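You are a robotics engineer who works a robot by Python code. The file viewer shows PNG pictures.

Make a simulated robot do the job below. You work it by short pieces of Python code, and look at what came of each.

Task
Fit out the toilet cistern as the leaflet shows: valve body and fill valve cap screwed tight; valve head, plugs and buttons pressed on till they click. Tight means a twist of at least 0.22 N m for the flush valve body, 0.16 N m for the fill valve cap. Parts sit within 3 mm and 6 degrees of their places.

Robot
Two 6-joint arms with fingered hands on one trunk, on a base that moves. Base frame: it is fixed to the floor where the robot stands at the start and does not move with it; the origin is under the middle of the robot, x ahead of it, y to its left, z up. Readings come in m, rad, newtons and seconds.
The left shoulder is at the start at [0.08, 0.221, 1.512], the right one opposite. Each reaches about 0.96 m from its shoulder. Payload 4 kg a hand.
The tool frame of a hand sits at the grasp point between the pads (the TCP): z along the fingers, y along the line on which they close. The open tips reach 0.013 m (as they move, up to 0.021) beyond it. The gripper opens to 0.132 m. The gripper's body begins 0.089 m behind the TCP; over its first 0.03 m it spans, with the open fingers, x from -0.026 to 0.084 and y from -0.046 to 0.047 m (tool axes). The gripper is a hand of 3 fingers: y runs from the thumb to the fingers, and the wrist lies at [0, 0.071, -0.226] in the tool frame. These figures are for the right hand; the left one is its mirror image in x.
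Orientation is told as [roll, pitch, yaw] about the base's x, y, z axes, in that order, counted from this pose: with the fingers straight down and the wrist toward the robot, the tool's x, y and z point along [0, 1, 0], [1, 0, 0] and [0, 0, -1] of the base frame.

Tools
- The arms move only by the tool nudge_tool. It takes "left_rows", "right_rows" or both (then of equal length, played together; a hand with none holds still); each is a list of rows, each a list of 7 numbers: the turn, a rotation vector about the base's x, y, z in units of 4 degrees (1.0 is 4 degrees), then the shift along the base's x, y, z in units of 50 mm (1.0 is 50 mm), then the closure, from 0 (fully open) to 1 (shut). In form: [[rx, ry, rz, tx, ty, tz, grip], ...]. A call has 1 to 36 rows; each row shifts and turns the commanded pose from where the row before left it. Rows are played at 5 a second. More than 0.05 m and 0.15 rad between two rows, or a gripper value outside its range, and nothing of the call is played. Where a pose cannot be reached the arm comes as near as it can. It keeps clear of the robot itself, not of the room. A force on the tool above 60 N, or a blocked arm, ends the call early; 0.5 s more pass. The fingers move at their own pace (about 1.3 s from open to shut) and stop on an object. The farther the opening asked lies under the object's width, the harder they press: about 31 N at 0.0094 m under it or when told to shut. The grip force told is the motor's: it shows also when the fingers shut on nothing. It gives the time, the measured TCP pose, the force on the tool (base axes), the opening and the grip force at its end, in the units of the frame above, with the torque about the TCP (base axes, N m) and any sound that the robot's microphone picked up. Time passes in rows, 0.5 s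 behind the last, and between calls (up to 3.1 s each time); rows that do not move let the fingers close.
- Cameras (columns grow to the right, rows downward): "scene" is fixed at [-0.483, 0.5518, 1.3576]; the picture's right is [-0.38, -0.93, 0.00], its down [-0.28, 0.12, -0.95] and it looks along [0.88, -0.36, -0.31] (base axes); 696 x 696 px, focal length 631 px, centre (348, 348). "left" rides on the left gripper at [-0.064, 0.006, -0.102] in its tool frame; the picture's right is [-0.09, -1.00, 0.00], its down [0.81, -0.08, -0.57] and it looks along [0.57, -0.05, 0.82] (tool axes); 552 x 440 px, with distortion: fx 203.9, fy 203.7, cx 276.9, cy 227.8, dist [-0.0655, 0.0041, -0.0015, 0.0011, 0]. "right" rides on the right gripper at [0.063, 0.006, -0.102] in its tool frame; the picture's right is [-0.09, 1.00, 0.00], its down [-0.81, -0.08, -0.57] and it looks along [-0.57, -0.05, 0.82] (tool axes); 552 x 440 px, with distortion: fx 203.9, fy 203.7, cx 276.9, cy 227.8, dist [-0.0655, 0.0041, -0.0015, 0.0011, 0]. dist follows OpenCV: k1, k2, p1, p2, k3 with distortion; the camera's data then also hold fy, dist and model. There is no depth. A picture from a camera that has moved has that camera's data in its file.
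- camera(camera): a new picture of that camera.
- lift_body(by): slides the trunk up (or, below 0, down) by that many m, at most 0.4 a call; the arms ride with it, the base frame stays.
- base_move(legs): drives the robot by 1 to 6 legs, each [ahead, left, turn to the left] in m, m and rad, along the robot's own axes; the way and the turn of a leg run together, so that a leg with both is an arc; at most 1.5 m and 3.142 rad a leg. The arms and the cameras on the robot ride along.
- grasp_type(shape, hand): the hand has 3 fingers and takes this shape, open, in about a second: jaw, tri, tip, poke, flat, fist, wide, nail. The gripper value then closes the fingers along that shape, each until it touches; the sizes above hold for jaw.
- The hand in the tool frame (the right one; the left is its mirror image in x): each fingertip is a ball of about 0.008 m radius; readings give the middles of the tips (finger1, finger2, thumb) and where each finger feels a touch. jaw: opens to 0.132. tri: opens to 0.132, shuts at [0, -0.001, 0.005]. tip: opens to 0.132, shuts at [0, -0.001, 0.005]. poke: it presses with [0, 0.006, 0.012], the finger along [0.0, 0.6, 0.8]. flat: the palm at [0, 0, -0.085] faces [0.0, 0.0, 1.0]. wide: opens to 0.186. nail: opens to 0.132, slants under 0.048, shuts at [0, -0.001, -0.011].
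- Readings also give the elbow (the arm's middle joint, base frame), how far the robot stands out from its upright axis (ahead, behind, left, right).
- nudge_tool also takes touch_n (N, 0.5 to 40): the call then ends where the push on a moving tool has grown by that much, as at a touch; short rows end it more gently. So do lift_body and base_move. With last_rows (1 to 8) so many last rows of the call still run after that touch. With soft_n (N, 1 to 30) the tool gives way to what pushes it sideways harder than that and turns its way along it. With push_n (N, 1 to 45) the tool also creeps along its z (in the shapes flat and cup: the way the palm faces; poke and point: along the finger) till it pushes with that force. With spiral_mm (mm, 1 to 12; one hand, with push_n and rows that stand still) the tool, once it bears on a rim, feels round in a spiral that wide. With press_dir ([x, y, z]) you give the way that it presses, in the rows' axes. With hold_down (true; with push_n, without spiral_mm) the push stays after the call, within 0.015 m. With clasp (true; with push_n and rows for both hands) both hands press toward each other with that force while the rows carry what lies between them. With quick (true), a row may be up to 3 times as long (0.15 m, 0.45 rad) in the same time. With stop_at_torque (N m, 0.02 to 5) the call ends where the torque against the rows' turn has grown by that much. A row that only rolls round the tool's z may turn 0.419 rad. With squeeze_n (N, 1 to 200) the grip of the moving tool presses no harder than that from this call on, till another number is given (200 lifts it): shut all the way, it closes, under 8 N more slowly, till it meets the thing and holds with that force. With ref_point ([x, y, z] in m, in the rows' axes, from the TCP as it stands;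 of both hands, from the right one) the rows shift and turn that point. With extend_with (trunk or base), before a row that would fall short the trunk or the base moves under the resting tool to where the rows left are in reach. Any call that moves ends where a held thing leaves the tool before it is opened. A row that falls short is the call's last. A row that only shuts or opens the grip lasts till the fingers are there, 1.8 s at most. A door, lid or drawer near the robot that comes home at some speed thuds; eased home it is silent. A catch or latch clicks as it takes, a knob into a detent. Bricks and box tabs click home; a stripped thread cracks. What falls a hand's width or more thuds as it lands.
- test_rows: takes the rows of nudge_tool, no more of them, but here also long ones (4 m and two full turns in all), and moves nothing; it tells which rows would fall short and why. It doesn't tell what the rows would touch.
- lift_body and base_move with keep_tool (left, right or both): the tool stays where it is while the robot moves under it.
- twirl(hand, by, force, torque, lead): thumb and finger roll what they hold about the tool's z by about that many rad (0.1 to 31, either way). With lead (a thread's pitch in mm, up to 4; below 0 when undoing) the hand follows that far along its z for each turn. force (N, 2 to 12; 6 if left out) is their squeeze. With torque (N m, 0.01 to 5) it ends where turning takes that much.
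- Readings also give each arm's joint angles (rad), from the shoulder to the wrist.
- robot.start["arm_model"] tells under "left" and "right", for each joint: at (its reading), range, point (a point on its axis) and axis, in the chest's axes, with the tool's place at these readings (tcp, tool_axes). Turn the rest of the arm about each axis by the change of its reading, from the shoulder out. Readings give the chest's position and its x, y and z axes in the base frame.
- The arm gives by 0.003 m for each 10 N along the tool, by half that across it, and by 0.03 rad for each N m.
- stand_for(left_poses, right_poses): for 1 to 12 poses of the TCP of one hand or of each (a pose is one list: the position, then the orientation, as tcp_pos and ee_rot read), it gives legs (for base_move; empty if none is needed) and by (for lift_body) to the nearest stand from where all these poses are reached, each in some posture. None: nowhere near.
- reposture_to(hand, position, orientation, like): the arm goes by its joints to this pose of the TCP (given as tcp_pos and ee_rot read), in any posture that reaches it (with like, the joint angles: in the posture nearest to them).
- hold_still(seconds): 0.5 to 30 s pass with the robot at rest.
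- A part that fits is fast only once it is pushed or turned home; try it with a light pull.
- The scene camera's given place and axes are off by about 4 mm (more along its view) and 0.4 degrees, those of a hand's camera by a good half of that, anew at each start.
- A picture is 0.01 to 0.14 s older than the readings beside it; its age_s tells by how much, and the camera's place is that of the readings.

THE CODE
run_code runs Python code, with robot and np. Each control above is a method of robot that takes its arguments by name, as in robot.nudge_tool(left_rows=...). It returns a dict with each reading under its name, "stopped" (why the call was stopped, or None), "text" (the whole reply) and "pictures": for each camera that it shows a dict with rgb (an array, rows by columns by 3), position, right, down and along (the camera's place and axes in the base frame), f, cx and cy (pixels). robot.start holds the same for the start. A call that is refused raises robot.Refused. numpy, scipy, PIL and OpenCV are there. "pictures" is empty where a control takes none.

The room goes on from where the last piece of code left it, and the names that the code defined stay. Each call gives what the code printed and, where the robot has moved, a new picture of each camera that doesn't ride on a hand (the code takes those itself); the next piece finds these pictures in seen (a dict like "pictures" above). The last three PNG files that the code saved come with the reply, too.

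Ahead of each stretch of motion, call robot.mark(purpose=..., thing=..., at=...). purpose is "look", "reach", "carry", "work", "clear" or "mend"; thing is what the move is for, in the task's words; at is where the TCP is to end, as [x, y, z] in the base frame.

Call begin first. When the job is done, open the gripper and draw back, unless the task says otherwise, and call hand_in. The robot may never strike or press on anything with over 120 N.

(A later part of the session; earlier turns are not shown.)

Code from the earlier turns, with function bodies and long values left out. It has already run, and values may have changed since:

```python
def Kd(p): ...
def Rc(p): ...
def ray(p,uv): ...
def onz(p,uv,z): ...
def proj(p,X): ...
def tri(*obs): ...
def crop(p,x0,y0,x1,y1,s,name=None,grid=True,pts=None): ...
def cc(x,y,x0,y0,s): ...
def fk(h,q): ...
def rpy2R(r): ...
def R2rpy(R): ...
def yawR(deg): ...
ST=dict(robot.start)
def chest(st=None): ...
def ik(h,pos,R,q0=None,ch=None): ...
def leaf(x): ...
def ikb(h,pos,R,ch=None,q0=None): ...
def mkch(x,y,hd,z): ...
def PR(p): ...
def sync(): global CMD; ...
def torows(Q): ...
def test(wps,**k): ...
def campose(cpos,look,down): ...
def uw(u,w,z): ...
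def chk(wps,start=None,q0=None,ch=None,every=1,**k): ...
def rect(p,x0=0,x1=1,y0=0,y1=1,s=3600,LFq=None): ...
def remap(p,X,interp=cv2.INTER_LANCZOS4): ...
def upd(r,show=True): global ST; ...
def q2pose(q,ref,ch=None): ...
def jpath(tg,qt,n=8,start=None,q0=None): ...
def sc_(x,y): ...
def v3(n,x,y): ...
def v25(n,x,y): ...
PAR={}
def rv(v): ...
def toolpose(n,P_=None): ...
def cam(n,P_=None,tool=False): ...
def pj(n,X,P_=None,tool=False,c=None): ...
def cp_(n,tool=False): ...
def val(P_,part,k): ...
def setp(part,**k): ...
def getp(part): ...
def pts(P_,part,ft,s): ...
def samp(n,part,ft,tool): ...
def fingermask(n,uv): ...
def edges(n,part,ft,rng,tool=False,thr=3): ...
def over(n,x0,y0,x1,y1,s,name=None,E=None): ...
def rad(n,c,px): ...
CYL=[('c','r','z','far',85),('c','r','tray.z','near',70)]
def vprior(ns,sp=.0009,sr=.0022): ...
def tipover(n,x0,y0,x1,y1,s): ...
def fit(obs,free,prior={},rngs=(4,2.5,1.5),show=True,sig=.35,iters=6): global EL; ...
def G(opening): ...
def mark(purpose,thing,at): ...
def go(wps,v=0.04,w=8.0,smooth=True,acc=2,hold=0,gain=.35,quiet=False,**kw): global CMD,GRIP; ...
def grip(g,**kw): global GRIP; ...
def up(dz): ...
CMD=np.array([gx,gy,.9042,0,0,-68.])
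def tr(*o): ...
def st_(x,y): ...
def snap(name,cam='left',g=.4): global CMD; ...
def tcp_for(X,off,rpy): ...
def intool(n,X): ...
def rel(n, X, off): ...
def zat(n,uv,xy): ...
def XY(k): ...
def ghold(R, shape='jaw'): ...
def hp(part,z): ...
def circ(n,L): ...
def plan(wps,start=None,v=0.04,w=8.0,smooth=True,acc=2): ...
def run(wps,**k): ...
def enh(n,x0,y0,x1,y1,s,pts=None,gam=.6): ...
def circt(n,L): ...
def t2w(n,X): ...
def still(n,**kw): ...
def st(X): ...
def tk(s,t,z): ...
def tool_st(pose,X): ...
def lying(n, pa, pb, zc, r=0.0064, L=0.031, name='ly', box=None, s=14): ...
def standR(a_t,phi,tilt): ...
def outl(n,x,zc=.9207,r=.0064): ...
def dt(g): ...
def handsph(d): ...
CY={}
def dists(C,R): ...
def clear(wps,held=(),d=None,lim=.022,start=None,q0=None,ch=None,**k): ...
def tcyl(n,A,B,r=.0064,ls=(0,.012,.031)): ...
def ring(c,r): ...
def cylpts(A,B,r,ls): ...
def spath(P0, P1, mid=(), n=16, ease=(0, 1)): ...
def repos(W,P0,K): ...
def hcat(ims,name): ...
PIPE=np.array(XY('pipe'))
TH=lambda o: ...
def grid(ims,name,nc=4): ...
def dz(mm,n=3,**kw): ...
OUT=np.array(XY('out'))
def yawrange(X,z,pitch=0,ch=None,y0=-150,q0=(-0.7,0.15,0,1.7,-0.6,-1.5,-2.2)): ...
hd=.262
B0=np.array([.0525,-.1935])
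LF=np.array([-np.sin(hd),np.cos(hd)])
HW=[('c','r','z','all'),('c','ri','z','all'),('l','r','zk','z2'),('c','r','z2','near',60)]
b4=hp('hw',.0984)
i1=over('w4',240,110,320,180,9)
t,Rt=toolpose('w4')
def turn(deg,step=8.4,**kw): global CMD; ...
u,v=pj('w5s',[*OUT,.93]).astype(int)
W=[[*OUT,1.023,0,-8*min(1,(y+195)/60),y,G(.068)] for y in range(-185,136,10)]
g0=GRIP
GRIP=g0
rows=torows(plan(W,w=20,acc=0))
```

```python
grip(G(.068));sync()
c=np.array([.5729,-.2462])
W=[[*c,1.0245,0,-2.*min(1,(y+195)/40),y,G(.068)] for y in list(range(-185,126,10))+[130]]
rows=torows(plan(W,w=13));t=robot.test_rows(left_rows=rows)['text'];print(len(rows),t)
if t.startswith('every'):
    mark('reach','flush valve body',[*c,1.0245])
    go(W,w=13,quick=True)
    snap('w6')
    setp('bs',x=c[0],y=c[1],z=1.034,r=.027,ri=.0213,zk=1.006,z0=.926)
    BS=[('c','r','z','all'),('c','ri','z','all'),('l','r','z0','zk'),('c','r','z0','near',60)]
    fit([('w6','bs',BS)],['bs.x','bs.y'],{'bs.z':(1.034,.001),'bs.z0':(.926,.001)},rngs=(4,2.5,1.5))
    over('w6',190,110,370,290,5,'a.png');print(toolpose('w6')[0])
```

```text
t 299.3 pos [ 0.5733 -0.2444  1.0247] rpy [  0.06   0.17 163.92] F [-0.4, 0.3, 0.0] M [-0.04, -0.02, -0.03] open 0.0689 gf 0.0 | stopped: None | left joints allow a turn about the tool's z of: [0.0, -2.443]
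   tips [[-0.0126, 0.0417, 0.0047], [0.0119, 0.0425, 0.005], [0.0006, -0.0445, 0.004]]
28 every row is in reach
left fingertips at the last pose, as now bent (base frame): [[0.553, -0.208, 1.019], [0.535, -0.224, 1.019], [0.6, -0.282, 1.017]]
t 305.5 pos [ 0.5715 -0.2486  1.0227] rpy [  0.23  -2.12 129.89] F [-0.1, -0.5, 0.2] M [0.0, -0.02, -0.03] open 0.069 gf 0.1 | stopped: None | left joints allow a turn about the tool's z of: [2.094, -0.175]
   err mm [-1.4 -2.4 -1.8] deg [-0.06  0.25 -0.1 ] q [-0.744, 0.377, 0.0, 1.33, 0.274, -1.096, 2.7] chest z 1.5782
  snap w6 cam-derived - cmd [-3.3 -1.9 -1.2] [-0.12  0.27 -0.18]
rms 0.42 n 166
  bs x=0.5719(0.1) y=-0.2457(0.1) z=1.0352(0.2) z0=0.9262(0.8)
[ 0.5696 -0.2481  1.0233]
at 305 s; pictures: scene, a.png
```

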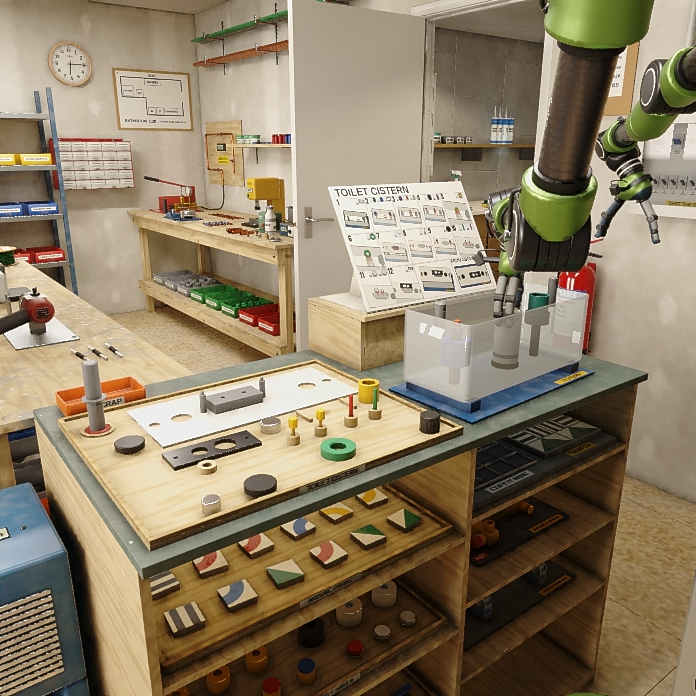

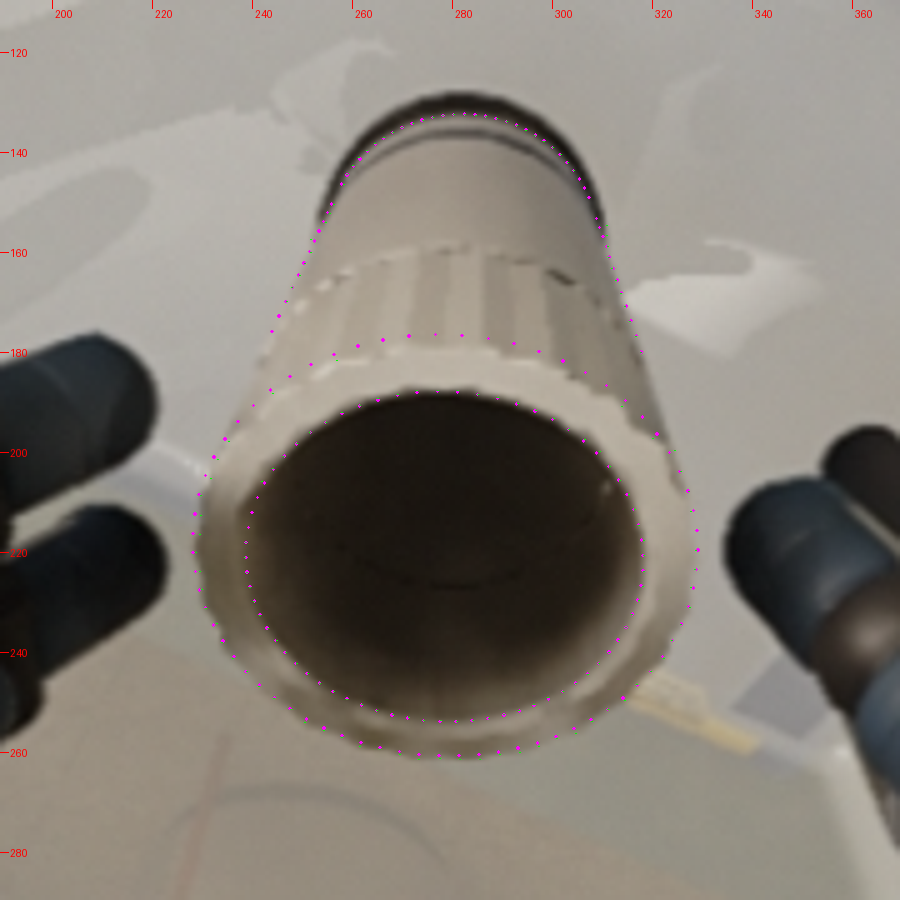

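```python
xy=rel('w6',XY('bs'),[0,.001,.005]);print(np.array(xy)-CMD[:2])
go([xy+[CMD[2]+.001]],v=.004,gain=0)
grip(1,squeeze_n=10)
mark('work','flush valve body',list(CMD[:3]))
try:
    r=turn(-165,push_n=3,soft_n=3,stop_at_torque=.2)
except robot.Refused as e:
    print(e)
snap('w7',g=0);snap('w7s','scene')
hcat([enh('w7',240,110,320,180,9,gam=.8),enh('w7s',u-25,v-25,u+25,v+17,15,gam=1.3)],'a.png')
```

```text
[0.0031 0.0015]
t 306.4 pos [ 0.5753 -0.2467  1.0244] rpy [  0.23  -2.12 129.83] F [0.9, 0.1, -0.8] M [0.01, 0.04, 0.02] open 0.069 gf 0.1 | stopped: None | left joints allow a turn about the tool's z of: [1.92, -0.175]
   err mm [-0.7 -2.  -1.1] deg [-0.05  0.25 -0.16] q [-0.738, 0.384, 0.0, 1.321, 0.276, -1.098, 2.695] chest z 1.5782
t 307.9 pos [ 0.5754 -0.2467  1.0241] rpy [  0.23  -2.12 129.89] F [0.7, -0.7, 0.0] M [0.0, 0.02, 0.05] open 0.0477 gf 10.3 | stopped: None | left joints allow a turn about the tool's z of: [1.92, -0.175]
   touch [[-0.0102, 0.0255, 0.0048], [0.0095, 0.026, 0.005], [0.0009, -0.024, 0.0036]]
   tips [[-0.0123, 0.0305, 0.005], [0.012, 0.0319, 0.005], [0.0004, -0.0323, 0.0032]]
t 312.5 pos [ 0.5738 -0.2472  1.0207] rpy [ -0.34  -1.66 -34.49] F [-4.3, 1.0, 1.9] M [0.03, 0.0, 0.05] open 0.0466 gf 10.0 | stopped: None | left joints allow a turn about the tool's z of: [2.967, -3.142]
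   touch [[-0.01, 0.0234, 0.0046], [0.0095, 0.024, 0.0053], [0.0008, -0.0263, 0.0042]]
   turned -164.5 dz mm -3.4 M [0.03, 0.0, 0.05] q [-0.791, 0.92, 0.0, 0.374, -0.047, -1.957, -0.08] None
  snap w7 cam-derived - cmd [-1.   0.3  0.4] [ 0.01 -0.05 -0.08]
at 313 s; pictures: scene, a.png
```

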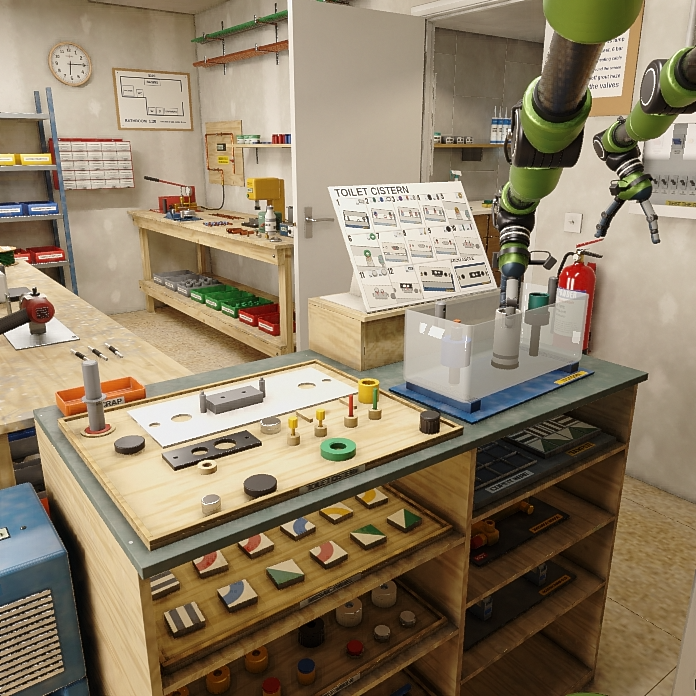

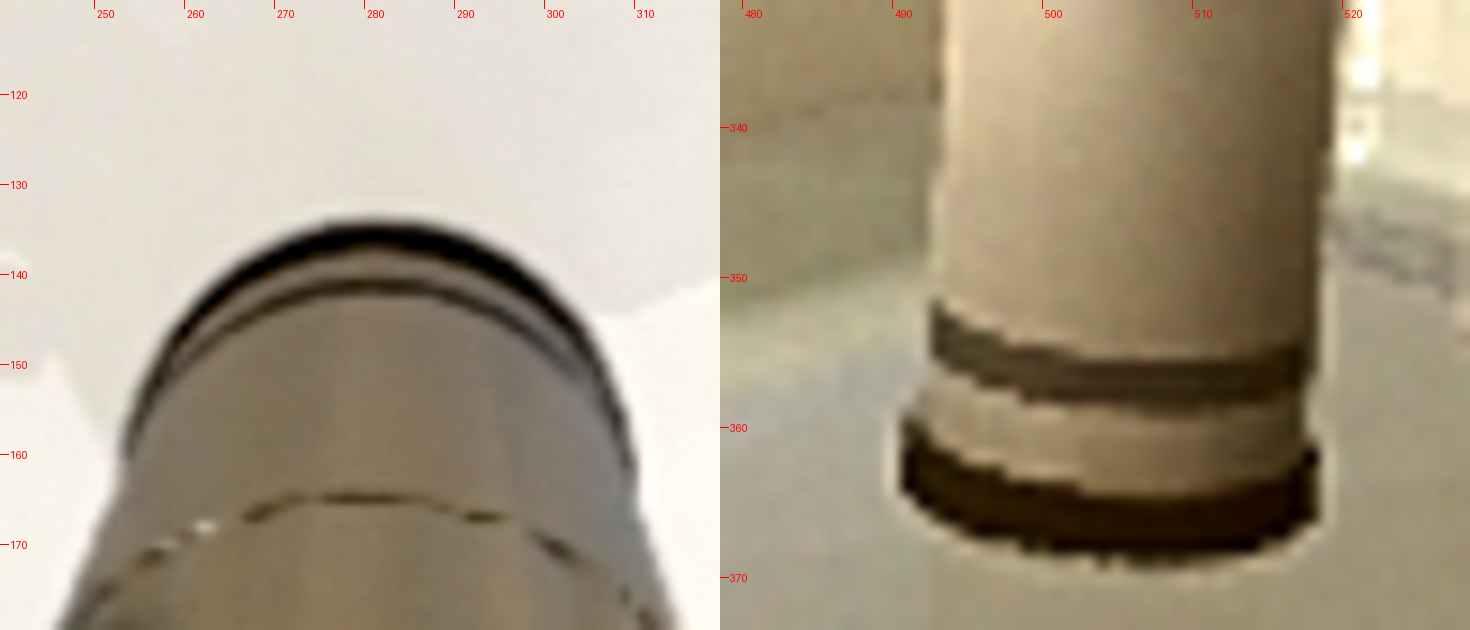

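```python
r=turn(-160,push_n=3,soft_n=3,stop_at_torque=.17)
snap('w8',g=0);snap('w8s','scene')
hcat([enh('w8',240,110,320,180,9,gam=.8),enh('w8s',u-25,v-25,u+25,v+17,15,gam=1.3)],'a.png')
```

```text
t 315.9 pos [ 0.5722 -0.2459  1.021 ] rpy [  -0.23   -1.72 -134.87] F [1.3, 2.4, 0.7] M [0.0, -0.01, -0.25] open 0.0464 gf 10.3 | stopped: stopped in row 15 (left hand): the torque grew by the amount asked; the commanded pose is now the measured one | left joints allow a turn about the tool's z of: [1.222, -1.222] stopped in row 15 (left hand): the torque grew by the amount asked; the commanded pose is now the measured one
   touch [[-0.01, 0.0245, 0.0049], [0.0104, 0.0248, 0.0049], [0.0022, -0.0272, 0.0044]]
   turned -100.4 dz mm 0.3 M [0.0, -0.01, -0.25] q [-0.892, 0.517, 0.0, 1.107, -0.66, -1.517, -1.726] None
  snap w8 cam-derived - cmd [-0.9  1.4  0. ] [-0.03  0.15 -0.07]
at 316 s; pictures: scene, a.png
```

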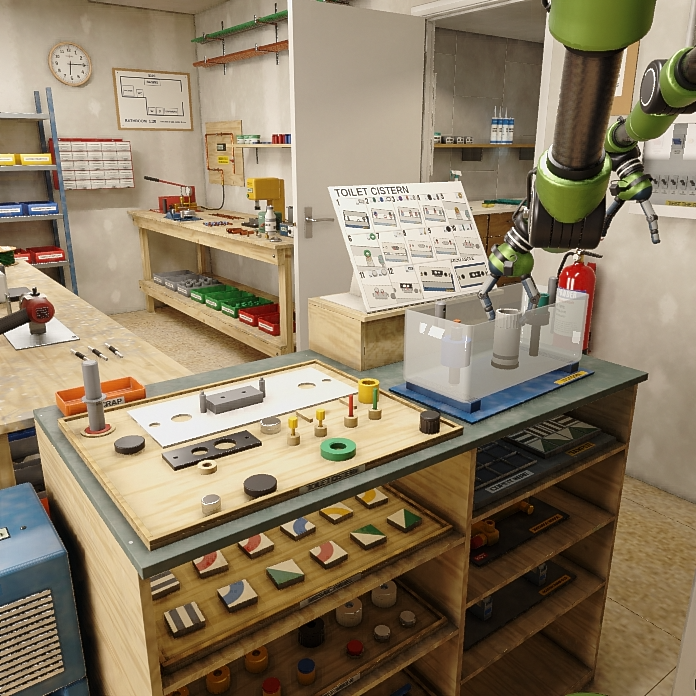

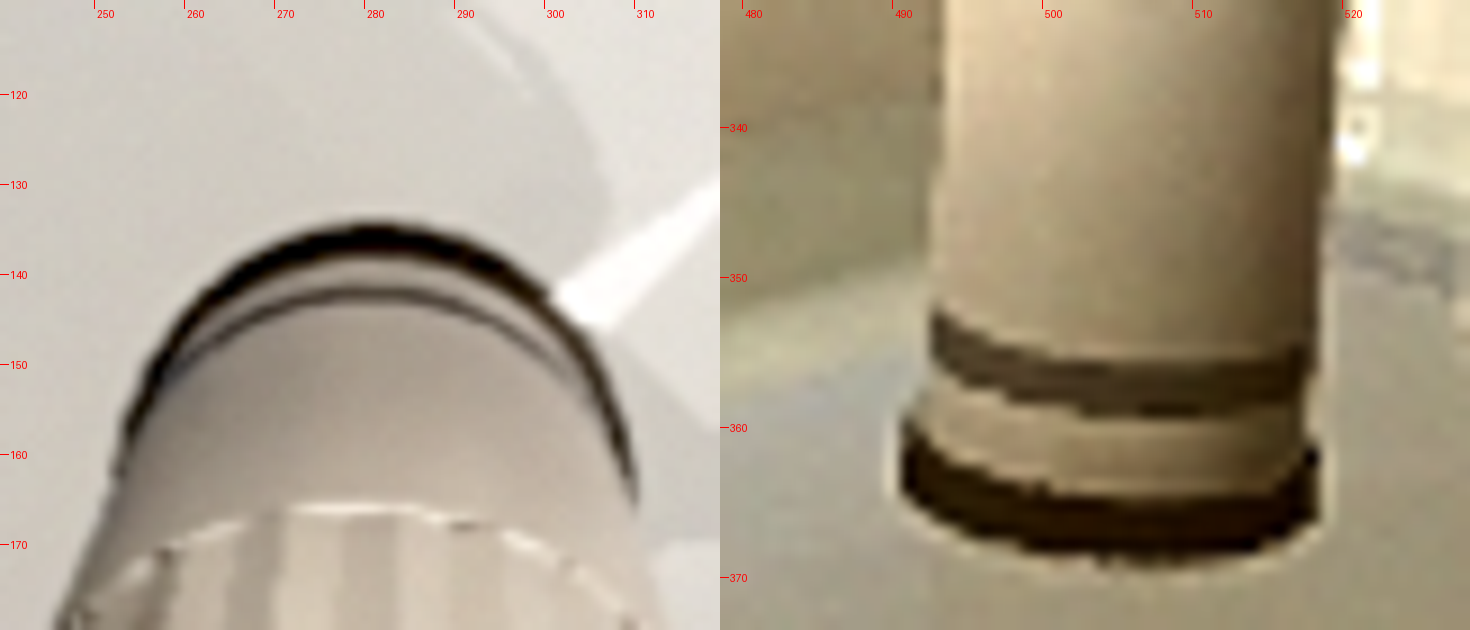

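```python
def tw(deg,n=2,**kw):
    k=max(1,int(np.ceil(abs(deg)/2)))
    r=robot.nudge_tool(left_rows=[[0,0,deg/k/4,0,0,0,GRIP]]*k+[[0,0,0,0,0,0,GRIP]]*n,**kw);upd(r,show=False)
    print('tw',deg,'yaw',round(np.degrees(ST['left_ee_rot'][2]),2),'z',ST['left_tcp_pos'][2],'M',ST['left_moment'],'F',r.get('left_mean force',ST['left_force']),r.get('heard'),r['stopped']);return ST['left_moment'][2]
m=tw(-2,0)
for k in range(3):
    if m>.28: break
    m=tw(-2 if m<.15 else -1.5,0)
snap('w9',g=0)
hcat([enh(n,230,150,330,200,7,gam=1) for n in ('w8','w9')],'a.png')
```

```text
tw -2 yaw -136.08 z 1.0211 M [0.01, 0.02, -0.03] F [-0.6, 1.6, 0.9] None None
tw -2 yaw -137.97 z 1.0212 M [0.02, 0.04, 0.14] F [-0.6, 3.1, 0.0] None None
tw -2 yaw -139.69 z 1.0211 M [-0.02, 0.0, 0.28] F [-0.3, 2.3, 0.1] None None
tw -1.5 yaw -141.23 z 1.0206 M [0.04, -0.01, 0.28] F [2.3, 1.3, 0.3] None None
  snap w9 cam-derived - cmd [ 0.9 -0.1 -0.3] [-0.1   0.02 -6.39]
at 318 s; pictures: scene, a.png
```

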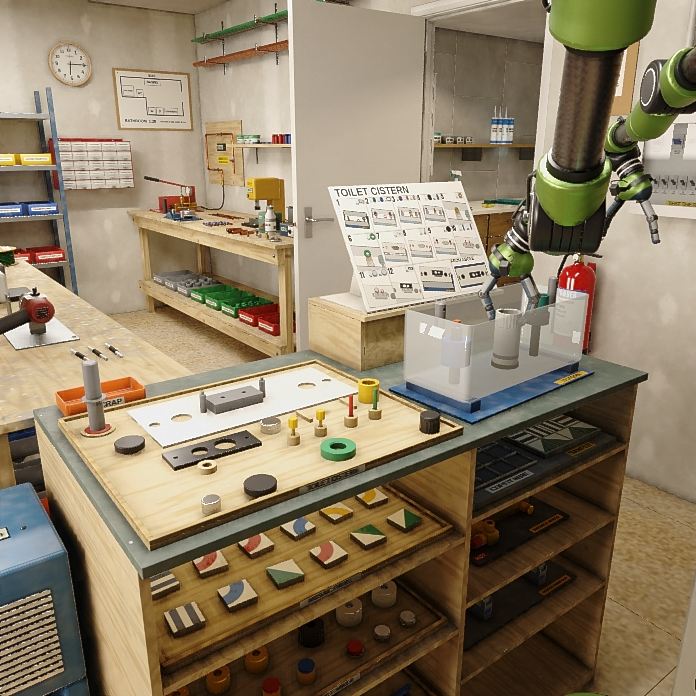

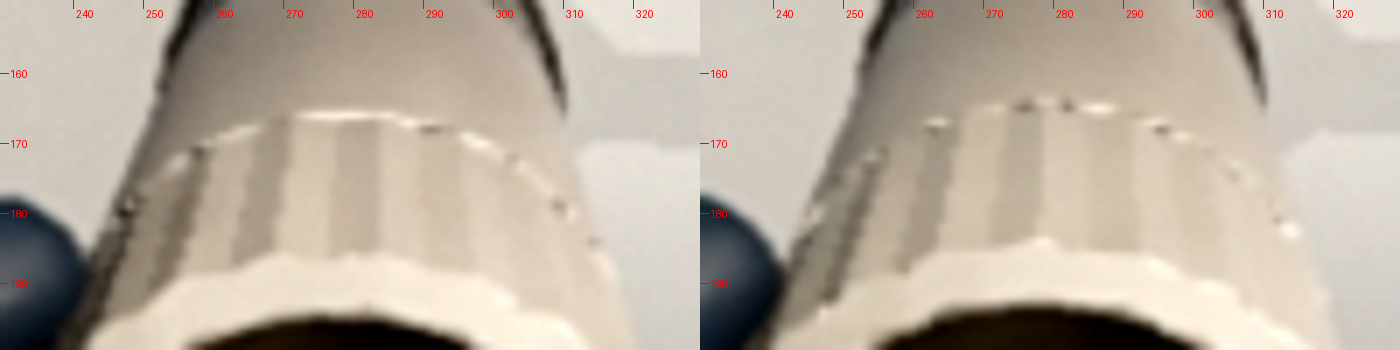

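```python
grip(1,squeeze_n=14)
for k in range(3):
    m=tw(-1.3,1)
    if m>.335: break
sync();snap('w10',g=0);snap('w10s','scene')
hcat([enh(n,230,150,330,200,7,gam=1) for n in ('w9','w10')],'a.png')
```

```text
t 319.0 pos [ 0.5728 -0.2449  1.0206] rpy [  -0.23   -1.72 -141.35] F [2.8, 1.6, 0.6] M [0.02, -0.02, 0.24] open 0.046 gf 13.1 | stopped: None | left joints allow a turn about the tool's z of: [1.047, -1.396]
   touch [[-0.0098, 0.0249, 0.0046], [0.0109, 0.0239, 0.0053], [-0.0013, -0.0259, 0.0043]]
   tips [[-0.0123, 0.0304, 0.005], [0.0122, 0.0294, 0.0046], [-0.0002, -0.0322, 0.0041]]
tw -1.3 yaw -142.27 z 1.0206 M [-0.01, -0.01, 0.37] F [2.3, -0.1, 0.0] None None
  snap w10 cam-derived - cmd [ 1.1 -0.8 -0.4] [-0.1  -0.1   0.16]
at 320 s; pictures: scene, a.png
```

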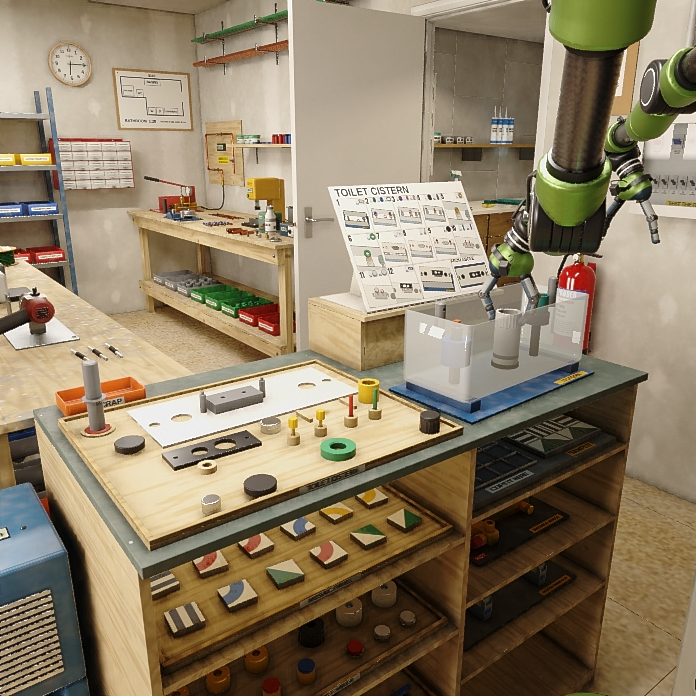

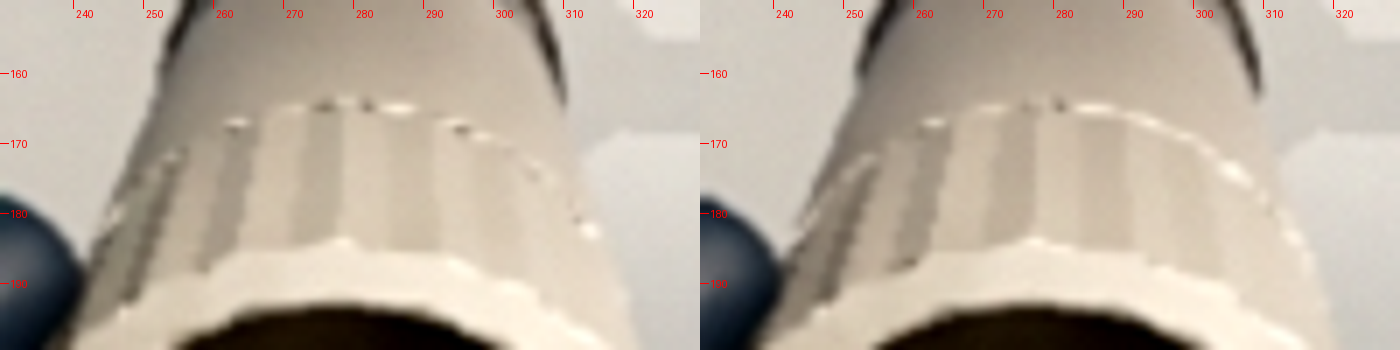

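```python
def yaws(X,ch,pitch=0,ys=range(-200,130,10)):
    ok=[];cp,cR=ch;pl=cR.T@(np.array(X)-cp);az=np.arctan2(pl[1]-.22,pl[0]-.075);hd=np.arctan2(cR[1,0],cR[0,0])
    azw=np.degrees(az+hd);q=np.array([az,.4,0,1.3,0,-1.2,-2.9]);out=[]
    for rel_ in range(-170,171,10):
        y=azw+rel_;q[6]=np.radians(rel_)*.98
        if q[3]<.4: q[3]=.6
        q,e=ik('left',X,rpy2R(np.radians([0,pitch,y])),q,ch)
        out.append((y,e<5e-4 and q[3]>.3 and q[5]>-1.99 and abs(q[6])<2.97))
    segs=[];s=None
    for y,o in out+[(999,False)]:
        if o and s is None: s=y
        if o: l=y
        if not o and s is not None: segs.append((int(s),int(l)));s=None
    return segs
KP={'pipe':[*PIPE,1.045],'tube':[.607,.574,1.0],'outHi':[*OUT,1.19],'out':[*OUT,1.045],'lidP':[.624,.332,.91],'lidT':[.572,-.246,1.09],'plug1':[.51,.5275,.905],'lH2':[.605,-.347,1.08]}
import time;t0=time.time()
for left in (0,.06,.12):
  for z in (1.578,1.48,1.40):
    ch=mkch(*(B0+LF*left),hd,z);print(left,z,{k:yaws(v,ch) for k,v in KP.items()})
print(time.time()-t0)
```

```text
0 1.578 {'pipe': [(-185, -95), (64, 154)], 'tube': [], 'outHi': [(-189, -119), (60, 130)], 'out': [(-199, -79), (20, 140)], 'lidP': [(-142, -122), (177, 197)], 'lidT': [(-199, -99), (40, 140)], 'plug1': [], 'lH2': [(-205, -125), (54, 134)]}
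0 1.48 {'pipe': [(-185, -115), (84, 144)], 'tube': [], 'outHi': [(-189, -139), (80, 130)], 'out': [(-199, -119), (50, 140)], 'lidP': [(-142, -62), (117, 197)], 'lidT': [(-189, -119), (60, 130)], 'plug1': [(-121, -71), (168, 218)], 'lH2': [(-205, -95), (24, 134)]}
0 1.4 {'pipe': [(-175, -135), (104, 144)], 'tube': [(-125, -105), (194, 214)], 'outHi': [(-189, -159), (100, 130)], 'out': [(-189, -129), (70, 130)], 'lidP': [(-142, -32), (87, 197)], 'lidT': [(-189, -139), (80, 130)], 'plug1': [(-121, -41), (138, 218)], 'lH2': [(-195, -125), (44, 124)]}
0.06 1.578 {'pipe': [(-191, -101), (58, 148)], 'tube': [], 'outHi': [(-203, -113), (46, 136)], 'out': [(-203, -103), (36, 136)], 'lidP': [(-147, -117), (162, 192)], 'lidT': [(-203, -83), (16, 136)], 'plug1': [(-126, -116), (203, 213)], 'lH2': [(-209, -169), (90, 130)]}
0.06 1.48 {'pipe': [(-191, -121), (78, 138)], 'tube': [(-129, -109), (190, 210)], 'outHi': [(-193, -133), (66, 126)], 'out': [(-203, -103), (36, 136)], 'lidP': [(-147, -57), (102, 192)], 'lidT': [(-203, -113), (46, 136)], 'plug1': [(-126, -46), (133, 213)], 'lH2': [(-209, -139), (60, 130)]}
0.06 1.4 {'pipe': [(-181, -131), (88, 138)], 'tube': [(-129, -79), (160, 210)], 'outHi': [(-193, -153), (86, 126)], 'out': [(-193, -123), (56, 126)], 'lidP': [(-147, -17), (62, 192)], 'lidT': [(-193, -133), (66, 126)], 'plug1': [(-126, -16), (103, 213)], 'lH2': [(-209, -129), (50, 130)]}
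0.12 1.578 {'pipe': [(-196, -96), (43, 143)], 'tube': [], 'outHi': [(-207, -107), (32, 132)], 'out': [(-207, -147), (72, 132)], 'lidP': [(-153, -113), (146, 186)], 'lidT': [(-207, -127), (52, 132)], 'plug1': [(-131, -91), (168, 208)], 'lH2': []}
0.12 1.48 {'pipe': [(-196, -116), (63, 143)], 'tube': [(-133, -83), (156, 206)], 'outHi': [(-197, -127), (52, 122)], 'out': [(-207, -117), (42, 132)], 'lidP': [(-153, -63), (96, 186)], 'lidT': [(-207, -107), (32, 132)], 'plug1': [(-131, -31), (108, 208)], 'lH2': [(-211, -191), (108, 128)]}
0.12 1.4 {'pipe': [(-186, -136), (83, 133)], 'tube': [(-133, -63), (136, 206)], 'outHi': [(-197, -137), (62, 122)], 'out': [(-207, -97), (22, 132)], 'lidP': [(-153, -23), (56, 186)], 'lidT': [(-197, -117), (42, 122)], 'plug1': [(-131, -21), (98, 208)], 'lH2': [(-211, -171), (88, 128)]}
132.70839405059814
at 320 s; pictures: none, as the robot has not moved
```

```python
CY['body']=[.5725,-.246,.027,.92,1.033]
mark('clear','flush valve body',list(up(.08)))
grip(G(.068));sync()
CAP=np.array(XY('black'));g=G(.052)
pre=tcp_for([*CAP,.95],[0,.002,0],[0,0,-114])
Wp=[up(.05)+[0,0,-141,G(.068)],[.545,-.21,1.11,0,0,-138],[.44,-.06,1.12,0,0,-126,g],[pre[0],pre[1]-.005,1.06,0,0,-116],pre+[g]]
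clear(Wp,lim=.035)
mark('reach','fill valve cap',[*CAP,.917])
run(Wp)
snap('c0');snap('c0s','scene')
pr=vprior(['c0'],.0006)
fit([('c0','black',[('c','r','z','far',85),('c','r','z','near',70),('c','r','tray.z','near',70),('l','r','tray.z','z')]),('c0s','black',CYL+[('l','r','tray.z','z')])],['black.x','black.y','black.z','black.r'],pr,rngs=(4,2.5,1.5))
over('c0',215,125,335,245,7,'a.png')
```

```text
t 320.7 pos [ 0.5722 -0.2454  1.0205] rpy [  -0.34   -1.72 -142.84] F [0.0, 0.0, -0.3] M [-0.03, 0.03, 0.01] open 0.0684 gf 0.0 | stopped: None | left joints allow a turn about the tool's z of: [1.047, -1.396]
   tips [[-0.0124, 0.0422, 0.0059], [0.0119, 0.0416, 0.0054], [0.0006, -0.0429, 0.0043]]
  clear: {'body': (6, 0.0), 'wF': (16, 0.0), 'wB': (17, 0.0), 'wL': (20, 0.66), 'black': (22, 1.0), 'postL': (27, 0.49)} ik err 0.0 q4min 1.13 q6 -1.85 q7 -2.05 -1.75 rows 19
t 325.2 pos [0.3931 0.0393 0.9507] rpy [   0.34   -0.11 -114.36] F [1.0, -0.4, 0.6] M [0.0, 0.01, 0.0] open 0.0545 gf 0.1 | stopped: None | left joints allow a turn about the tool's z of: [1.047, -0.873]
   err mm [ 0.9 -0.9  0.7] deg [-0.25 -0.27 -0.36] q [-0.48, -0.223, 0.0, 1.826, -0.682, -1.456, -1.745] chest z 1.5781
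  snap c0 cam-derived - cmd [0.5 0.1 0.1] [-0.21 -0.35 -0.28]
rms 0.41 n 153
  black x=0.3916(0.5) y=0.0382(0.4) z=0.9176(0.5) r=0.0178(0.1)
  v.c0 0=0.0001(0.5) 1=-0.0002(0.4) 2=-0.0000(0.6) 3=-0.0001(2.1) 4=0.0006(2.2) 5=0.0000(2.2)
at 325 s; pictures: scene, a.png
```

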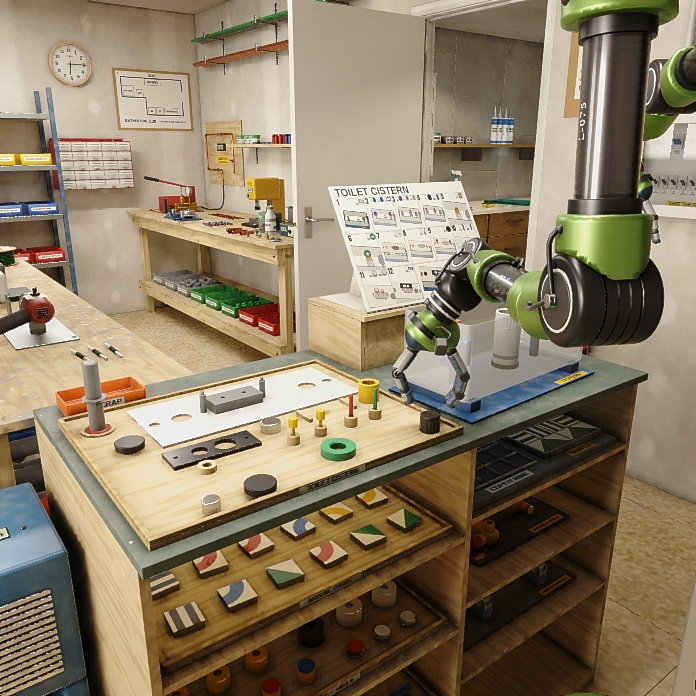

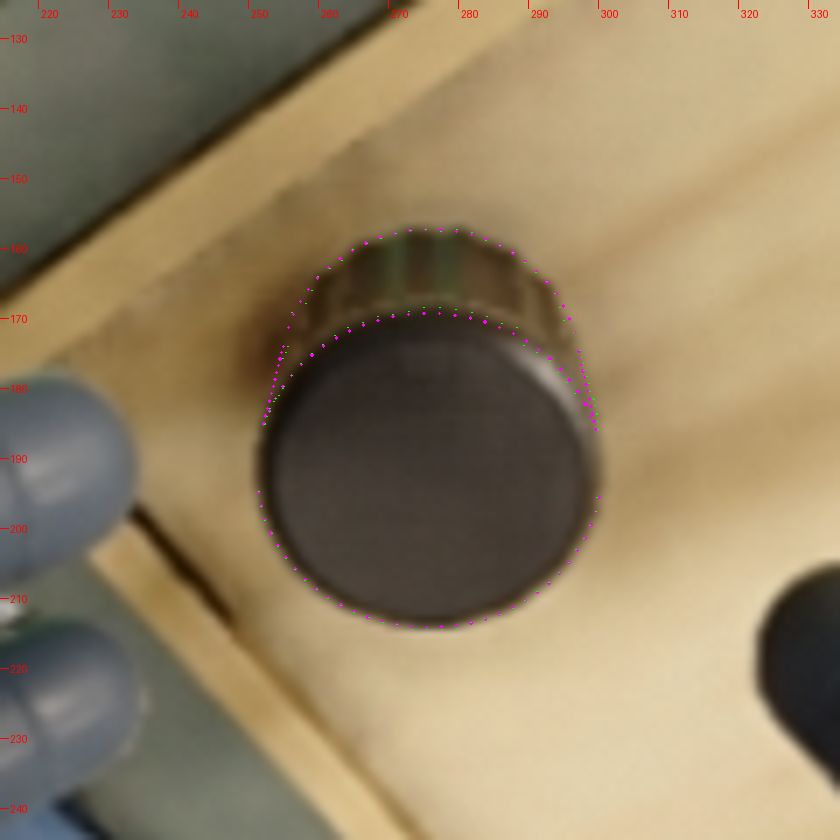

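```python
xy=rel('c0',XY('black'),[0,.002,.03])
go([xy+[.9145]],v=.02)
grip(1,squeeze_n=12)
snap('c1',g=0);t,Rt=toolpose('c1')
setp('hc',x=0,y=.002,z=t[2]-.9176,z2=t[2]-.8901,r=.0178,tx=0,ty=0,zp=.005)
HC=[('c','r','z','far',85),('c','r','z','near',70),('c','r','z2','near',60)]
fit([('c1','hc',HC,True)],['hc.x','hc.y'],{'hc.z':(PAR['hc.z'],.0005),'hc.r':(.0178,.0002),'hc.tx':(0,.02),'hc.ty':(0,.02)},rngs=(3,2,1.5))
over('c1',215,145,335,265,7,'a.png')
del CY['black']
for y in range(-95,-200,-10):
    o=[]
    for d_ in (.024,.030):
        C,Rr=handsph(d_);d=dists(np.array([*PIPE,1.043])+C@rpy2R(np.radians([0,0,y])).T,Rr);o.append({k:round(v*1e3) for k,v in d.items() if v<.015 and k!='piston'})
    print(y,o)
```

```text
t 326.5 pos [0.3914 0.0394 0.9158] rpy [   0.34   -0.11 -114.36] F [-0.1, 0.6, 0.0] M [-0.02, 0.03, 0.02] open 0.0545 gf 0.0 | stopped: None | left joints allow a turn about the tool's z of: [1.047, -1.047]
   err mm [-0.7 -1.   1.3] deg [-0.25 -0.27 -0.36] q [-0.483, -0.215, 0.0, 1.716, -0.693, -1.379, -1.677] chest z 1.5781
t 328.4 pos [0.3914 0.0394 0.9158] rpy [   0.34   -0.11 -114.36] F [-0.4, -0.5, -0.1] M [0.01, -0.02, -0.04] open 0.0308 gf 8.8 | stopped: None | left joints allow a turn about the tool's z of: [1.047, -1.047]
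   touch [[-0.0084, 0.0164, 0.0041], [0.009, 0.0178, 0.0041], [0.0005, -0.0159, 0.0034]]
   tips [[-0.0121, 0.0218, 0.0055], [0.0122, 0.0237, 0.0049], [0.0004, -0.0224, 0.0035]]
  snap c1 cam-derived - cmd [-1.9 -0.4  1.2] [-0.32 -0.28 -0.31]
rms 0.33 n 72
  hc x=0.0011(0.2) y=0.0018(0.1) z=-0.0027(0.4) r=0.0179(0.1) tx=0.0394(9.9) ty=0.0020(8.0)
-95 [{'postL': -1, 'pipe': 8}, {'postL': -1, 'pipe': 13, 'wL': 13}]
-105 [{'postL': 7, 'pipe': 8}, {'postL': 8, 'pipe': 13}]
-115 [{'pipe': 8}, {'pipe': 13}]
-125 [{'pipe': 8}, {'pipe': 13}]
-135 [{'pipe': 8}, {'pipe': 13}]
-145 [{'pipe': 8}, {'pipe': 13}]
-155 [{'pipe': 8}, {'pipe': 13}]
-165 [{'pipe': 8}, {'pipe': 13}]
-175 [{'pipe': 8}, {'pipe': 13}]
-185 [{'postL': 15, 'pipe': 8}, {'pipe': 13}]
-195 [{'postL': 11, 'pipe': 8}, {'postL': 10, 'pipe': 13}]
at 328 s; pictures: scene, a.png
```

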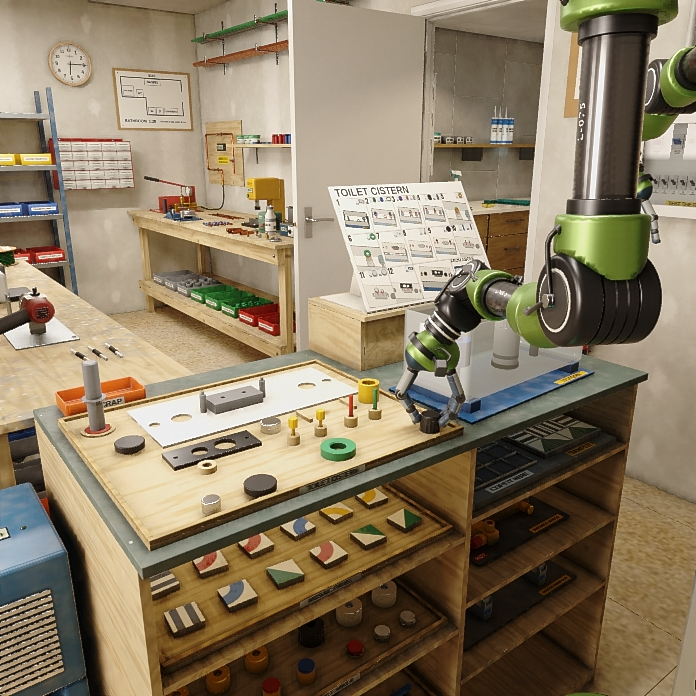

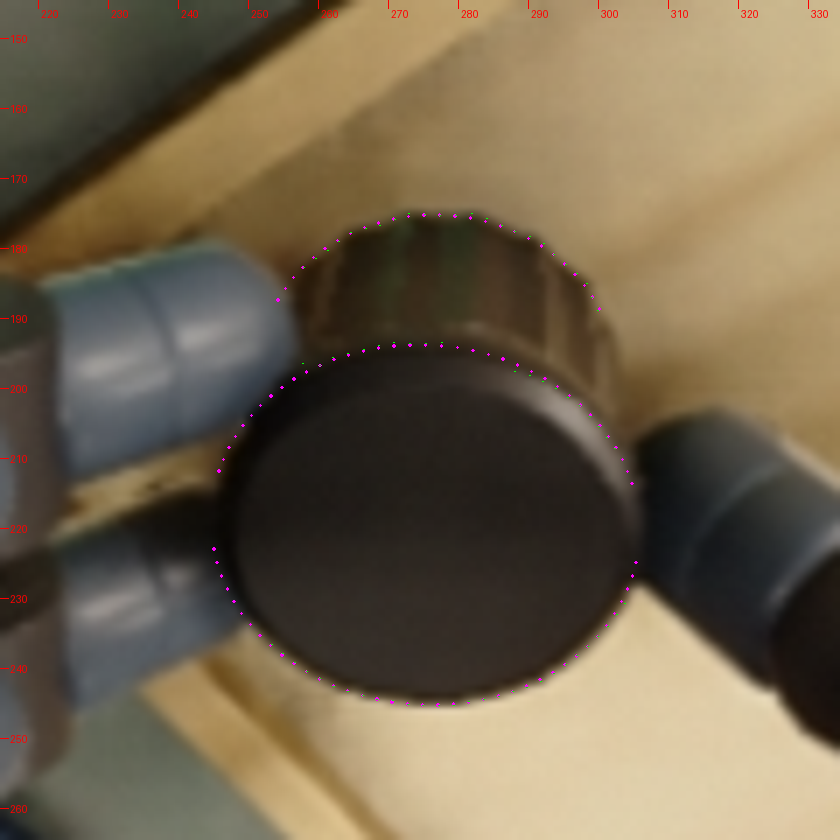

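```python
CH=[((0,.002,.012),.018)]+[((.012*np.cos(a),.002+.012*np.sin(a),.02),.006) for a in np.arange(0,6.28,.785)]
hv=tcp_for([*PIPE,1.0415+.012],[.001,.0015,.0254],[0,0,-112])
Wp=[[.392,.036,1.0],[.41,.0,1.115,0,0,-122],[.48,-.085,1.125,0,0,-122],[hv[0],hv[1],1.108,0,0,-118],hv]
clear(Wp,held=CH,d=.023,lim=.035)
mark('carry','fill valve cap',[*PIPE,1.046])
run(Wp)
snap('c2');snap('c2s','scene')
fit([('c2','hc',HC,True)],['hc.x','hc.y'],{'hc.z':(PAR['hc.z'],.0005),'hc.r':(.0178,.0002),'hc.tx':(0,.04),'hc.ty':(0,.04)},rngs=(3,2,1.5))
FL=np.vstack([ring([*PIPE,1.028],.0109),ring([*PIPE,1.004],.0109),ring([*PIPE,1.004],.029)])
u,v=pj('c2s',[*PIPE,1.05]).astype(int)
hcat([over('c2',225,125,325,255,6),enh('c2',235,130,315,200,8,pts=pj('c2',FL)),enh('c2s',u-20,v-25,u+20,v+25,12,gam=1)],'a.png')
t,Rt=toolpose('c2');print(t+Rt@hp('hc',PAR['hc.z2']))
```

```text
clear: {'tray': (-6, 0.0), 'table': (4, 0.0), 'piston': (7, 1.0), 'postL': (14, 1.0), 'pipe': (21, 1.0), 'wL': (30, 0.58), 'wF': (34, 0.58)} ik err 0.0 q4min 1.65 q6 -1.89 q7 -2.08 -1.68 rows 16
t 332.3 pos [ 0.5214 -0.0876  1.08  ] rpy [   0.46   -0.23 -112.36] F [-0.1, 1.1, 0.1] M [0.01, -0.01, 0.02] open 0.0295 gf 8.4 | stopped: None | left joints allow a turn about the tool's z of: [1.222, -0.175]
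   touch [[-0.008, 0.0167, 0.0041], [0.0088, 0.0172, 0.0042], [-0.0008, -0.0158, 0.0026]]
   err mm [-1.  -0.4  1.1] deg [-0.39 -0.34 -0.36] q [-0.689, 0.246, 0.0, 1.679, -0.728, -1.855, -1.766] chest z 1.5786
  snap c2 cam-derived - cmd [-1.1 -1.5 -0.8] [-0.38 -0.28 -0.3 ]
rms 0.33 n 73
  hc x=0.0013(0.2) y=0.0014(0.1) z=-0.0028(0.4) r=0.0178(0.1) tx=0.0173(11.2) ty=-0.0134(8.2)
[ 0.5225 -0.0896  1.0533]
at 332 s; pictures: scene, a.png
```

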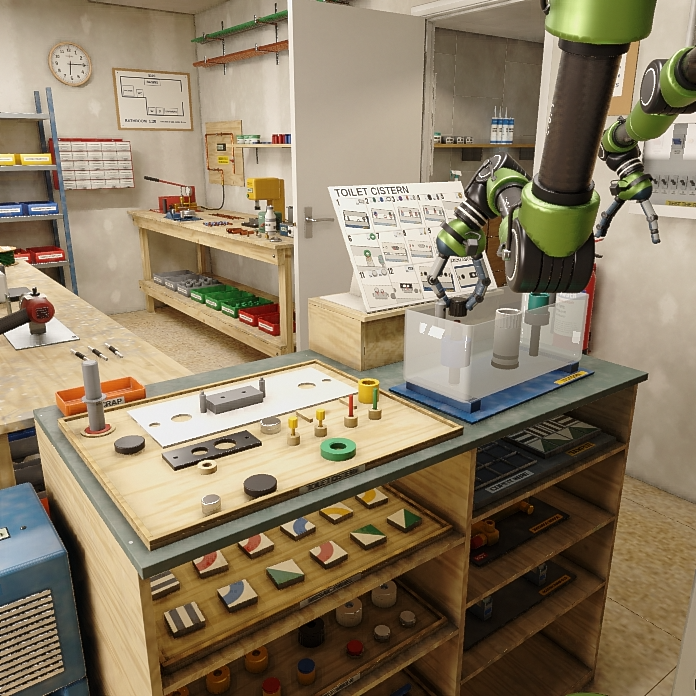

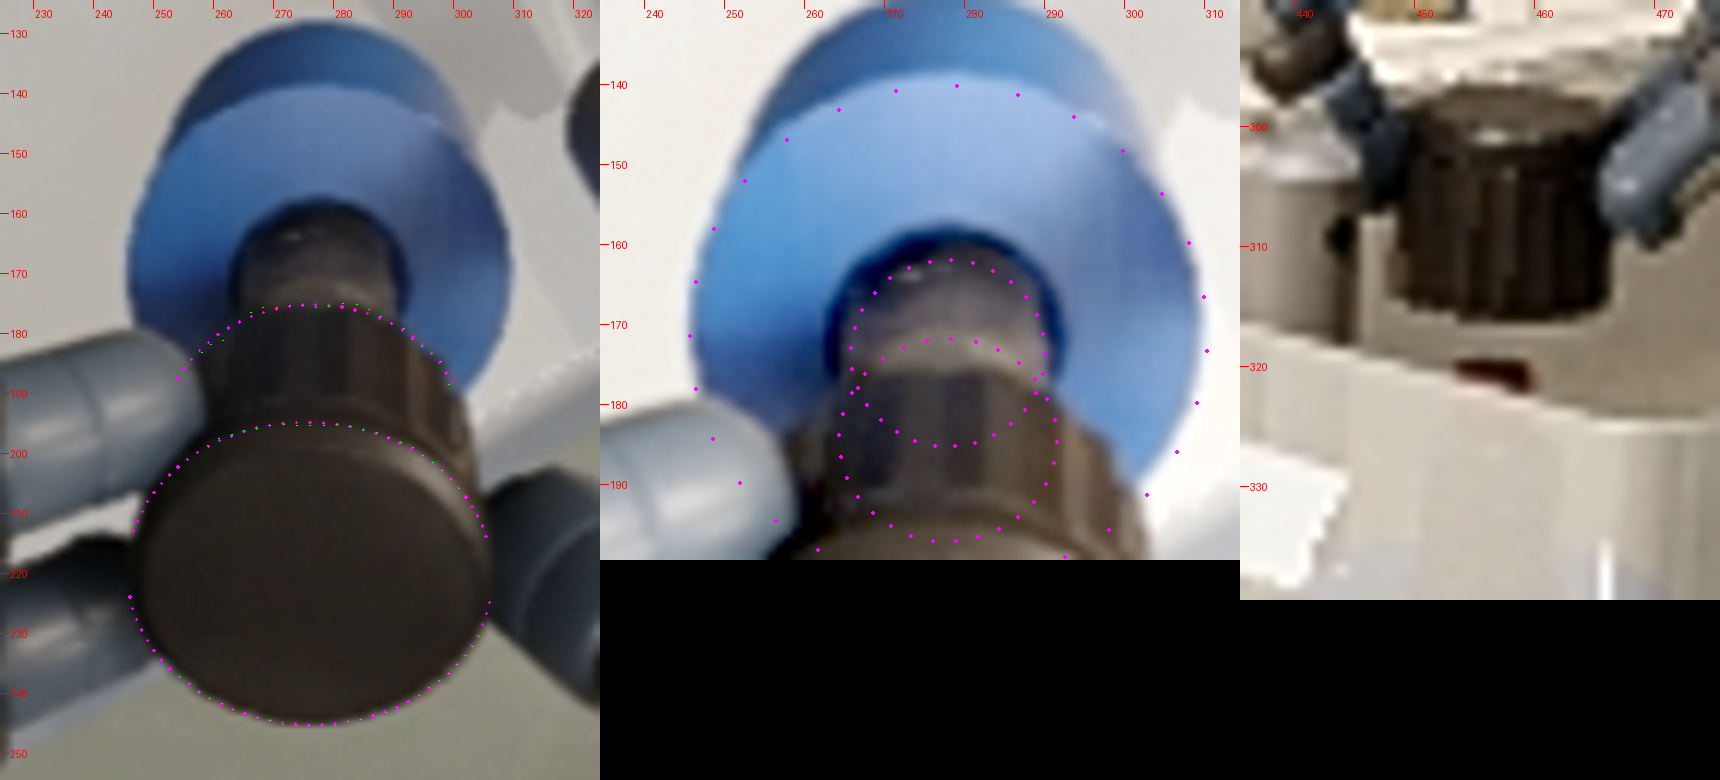

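```python
bot=hp('hc',PAR['hc.z2']);t,Rt=toolpose('c2');d=t-CMD[:3]
P=np.array(tcp_for([*(PIPE+[0,.0002]),1.034],bot,[0,0,-107]));P[:3]-=d
go([list(P)],v=.007,w=3,gain=0,acc=0,touch_n=3)
if not ST['stopped']:
    r=go([up(-.022)],v=.0025,acc=0,touch_n=3,gain=0);print(r.get('heard'))
snap('c3',g=0);t,Rt=toolpose('c3')
fit([('c3','hc',HC,True)],['hc.x','hc.y'],{'hc.z':(PAR['hc.z'],.0005),'hc.r':(.0178,.0002),'hc.tx':(0,.04),'hc.ty':(0,.04)},rngs=(3,2,1.5))
print('bottom',t+Rt@hp('hc',PAR['hc.z2']))
hcat([over('c3',225,125,325,255,6),enh('c3',235,130,315,200,8,pts=pj('c3',FL))],'a.png')
```

```text
t 333.7 pos [ 0.5232 -0.0878  1.0606] rpy [   0.29   -0.23 -106.91] F [0.8, -0.5, -0.1] M [0.01, -0.01, 0.01] open 0.0295 gf 8.5 | stopped: None | left joints allow a turn about the tool's z of: [1.396, -0.175]
   touch [[-0.0081, 0.016, 0.0038], [0.0086, 0.0183, 0.0039], [-0.0002, -0.016, 0.0033]]
   err mm [ 0.8 -0.6  1.3] deg [-0.3  -0.21  0.09] q [-0.688, 0.255, 0.0, 1.611, -0.726, -1.871, -1.662] chest z 1.5786
t 335.6 pos [ 0.5224 -0.0871  1.0501] rpy [   0.17   -0.23 -106.91] F [-2.1, -1.5, 0.5] M [-0.01, 0.0, -0.03] open 0.0291 gf 9.7 | stopped: stopped in row 7 (left hand): the force on the tool changed by as much as was asked; the commanded pose now lies on the row's line, as far along as the tool got | left joints allow a turn about the tool's z of: [1.396, -0.175] stopped in row 7 (left hand): the force on the tool changed by as much as was asked; the commanded pose now lies on the row's line, as far along as the tool got
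   touch [[-0.0091, 0.0149, 0.0032], [0.0088, 0.017, 0.0036], [0.0, -0.0163, 0.0032]]
None
  snap c3 cam-derived - cmd [ 0.1 -1.6 -0.7] [-0.42 -0.18 -0.03]
rms 0.44 n 61
  hc x=0.0009(0.3) y=0.0009(0.1) z=-0.0031(0.4) r=0.0179(0.1) tx=-0.0548(12.8) ty=-0.0124(9.6)
bottom [ 0.5225 -0.0905  1.0246]
at 336 s; pictures: scene, a.png
```

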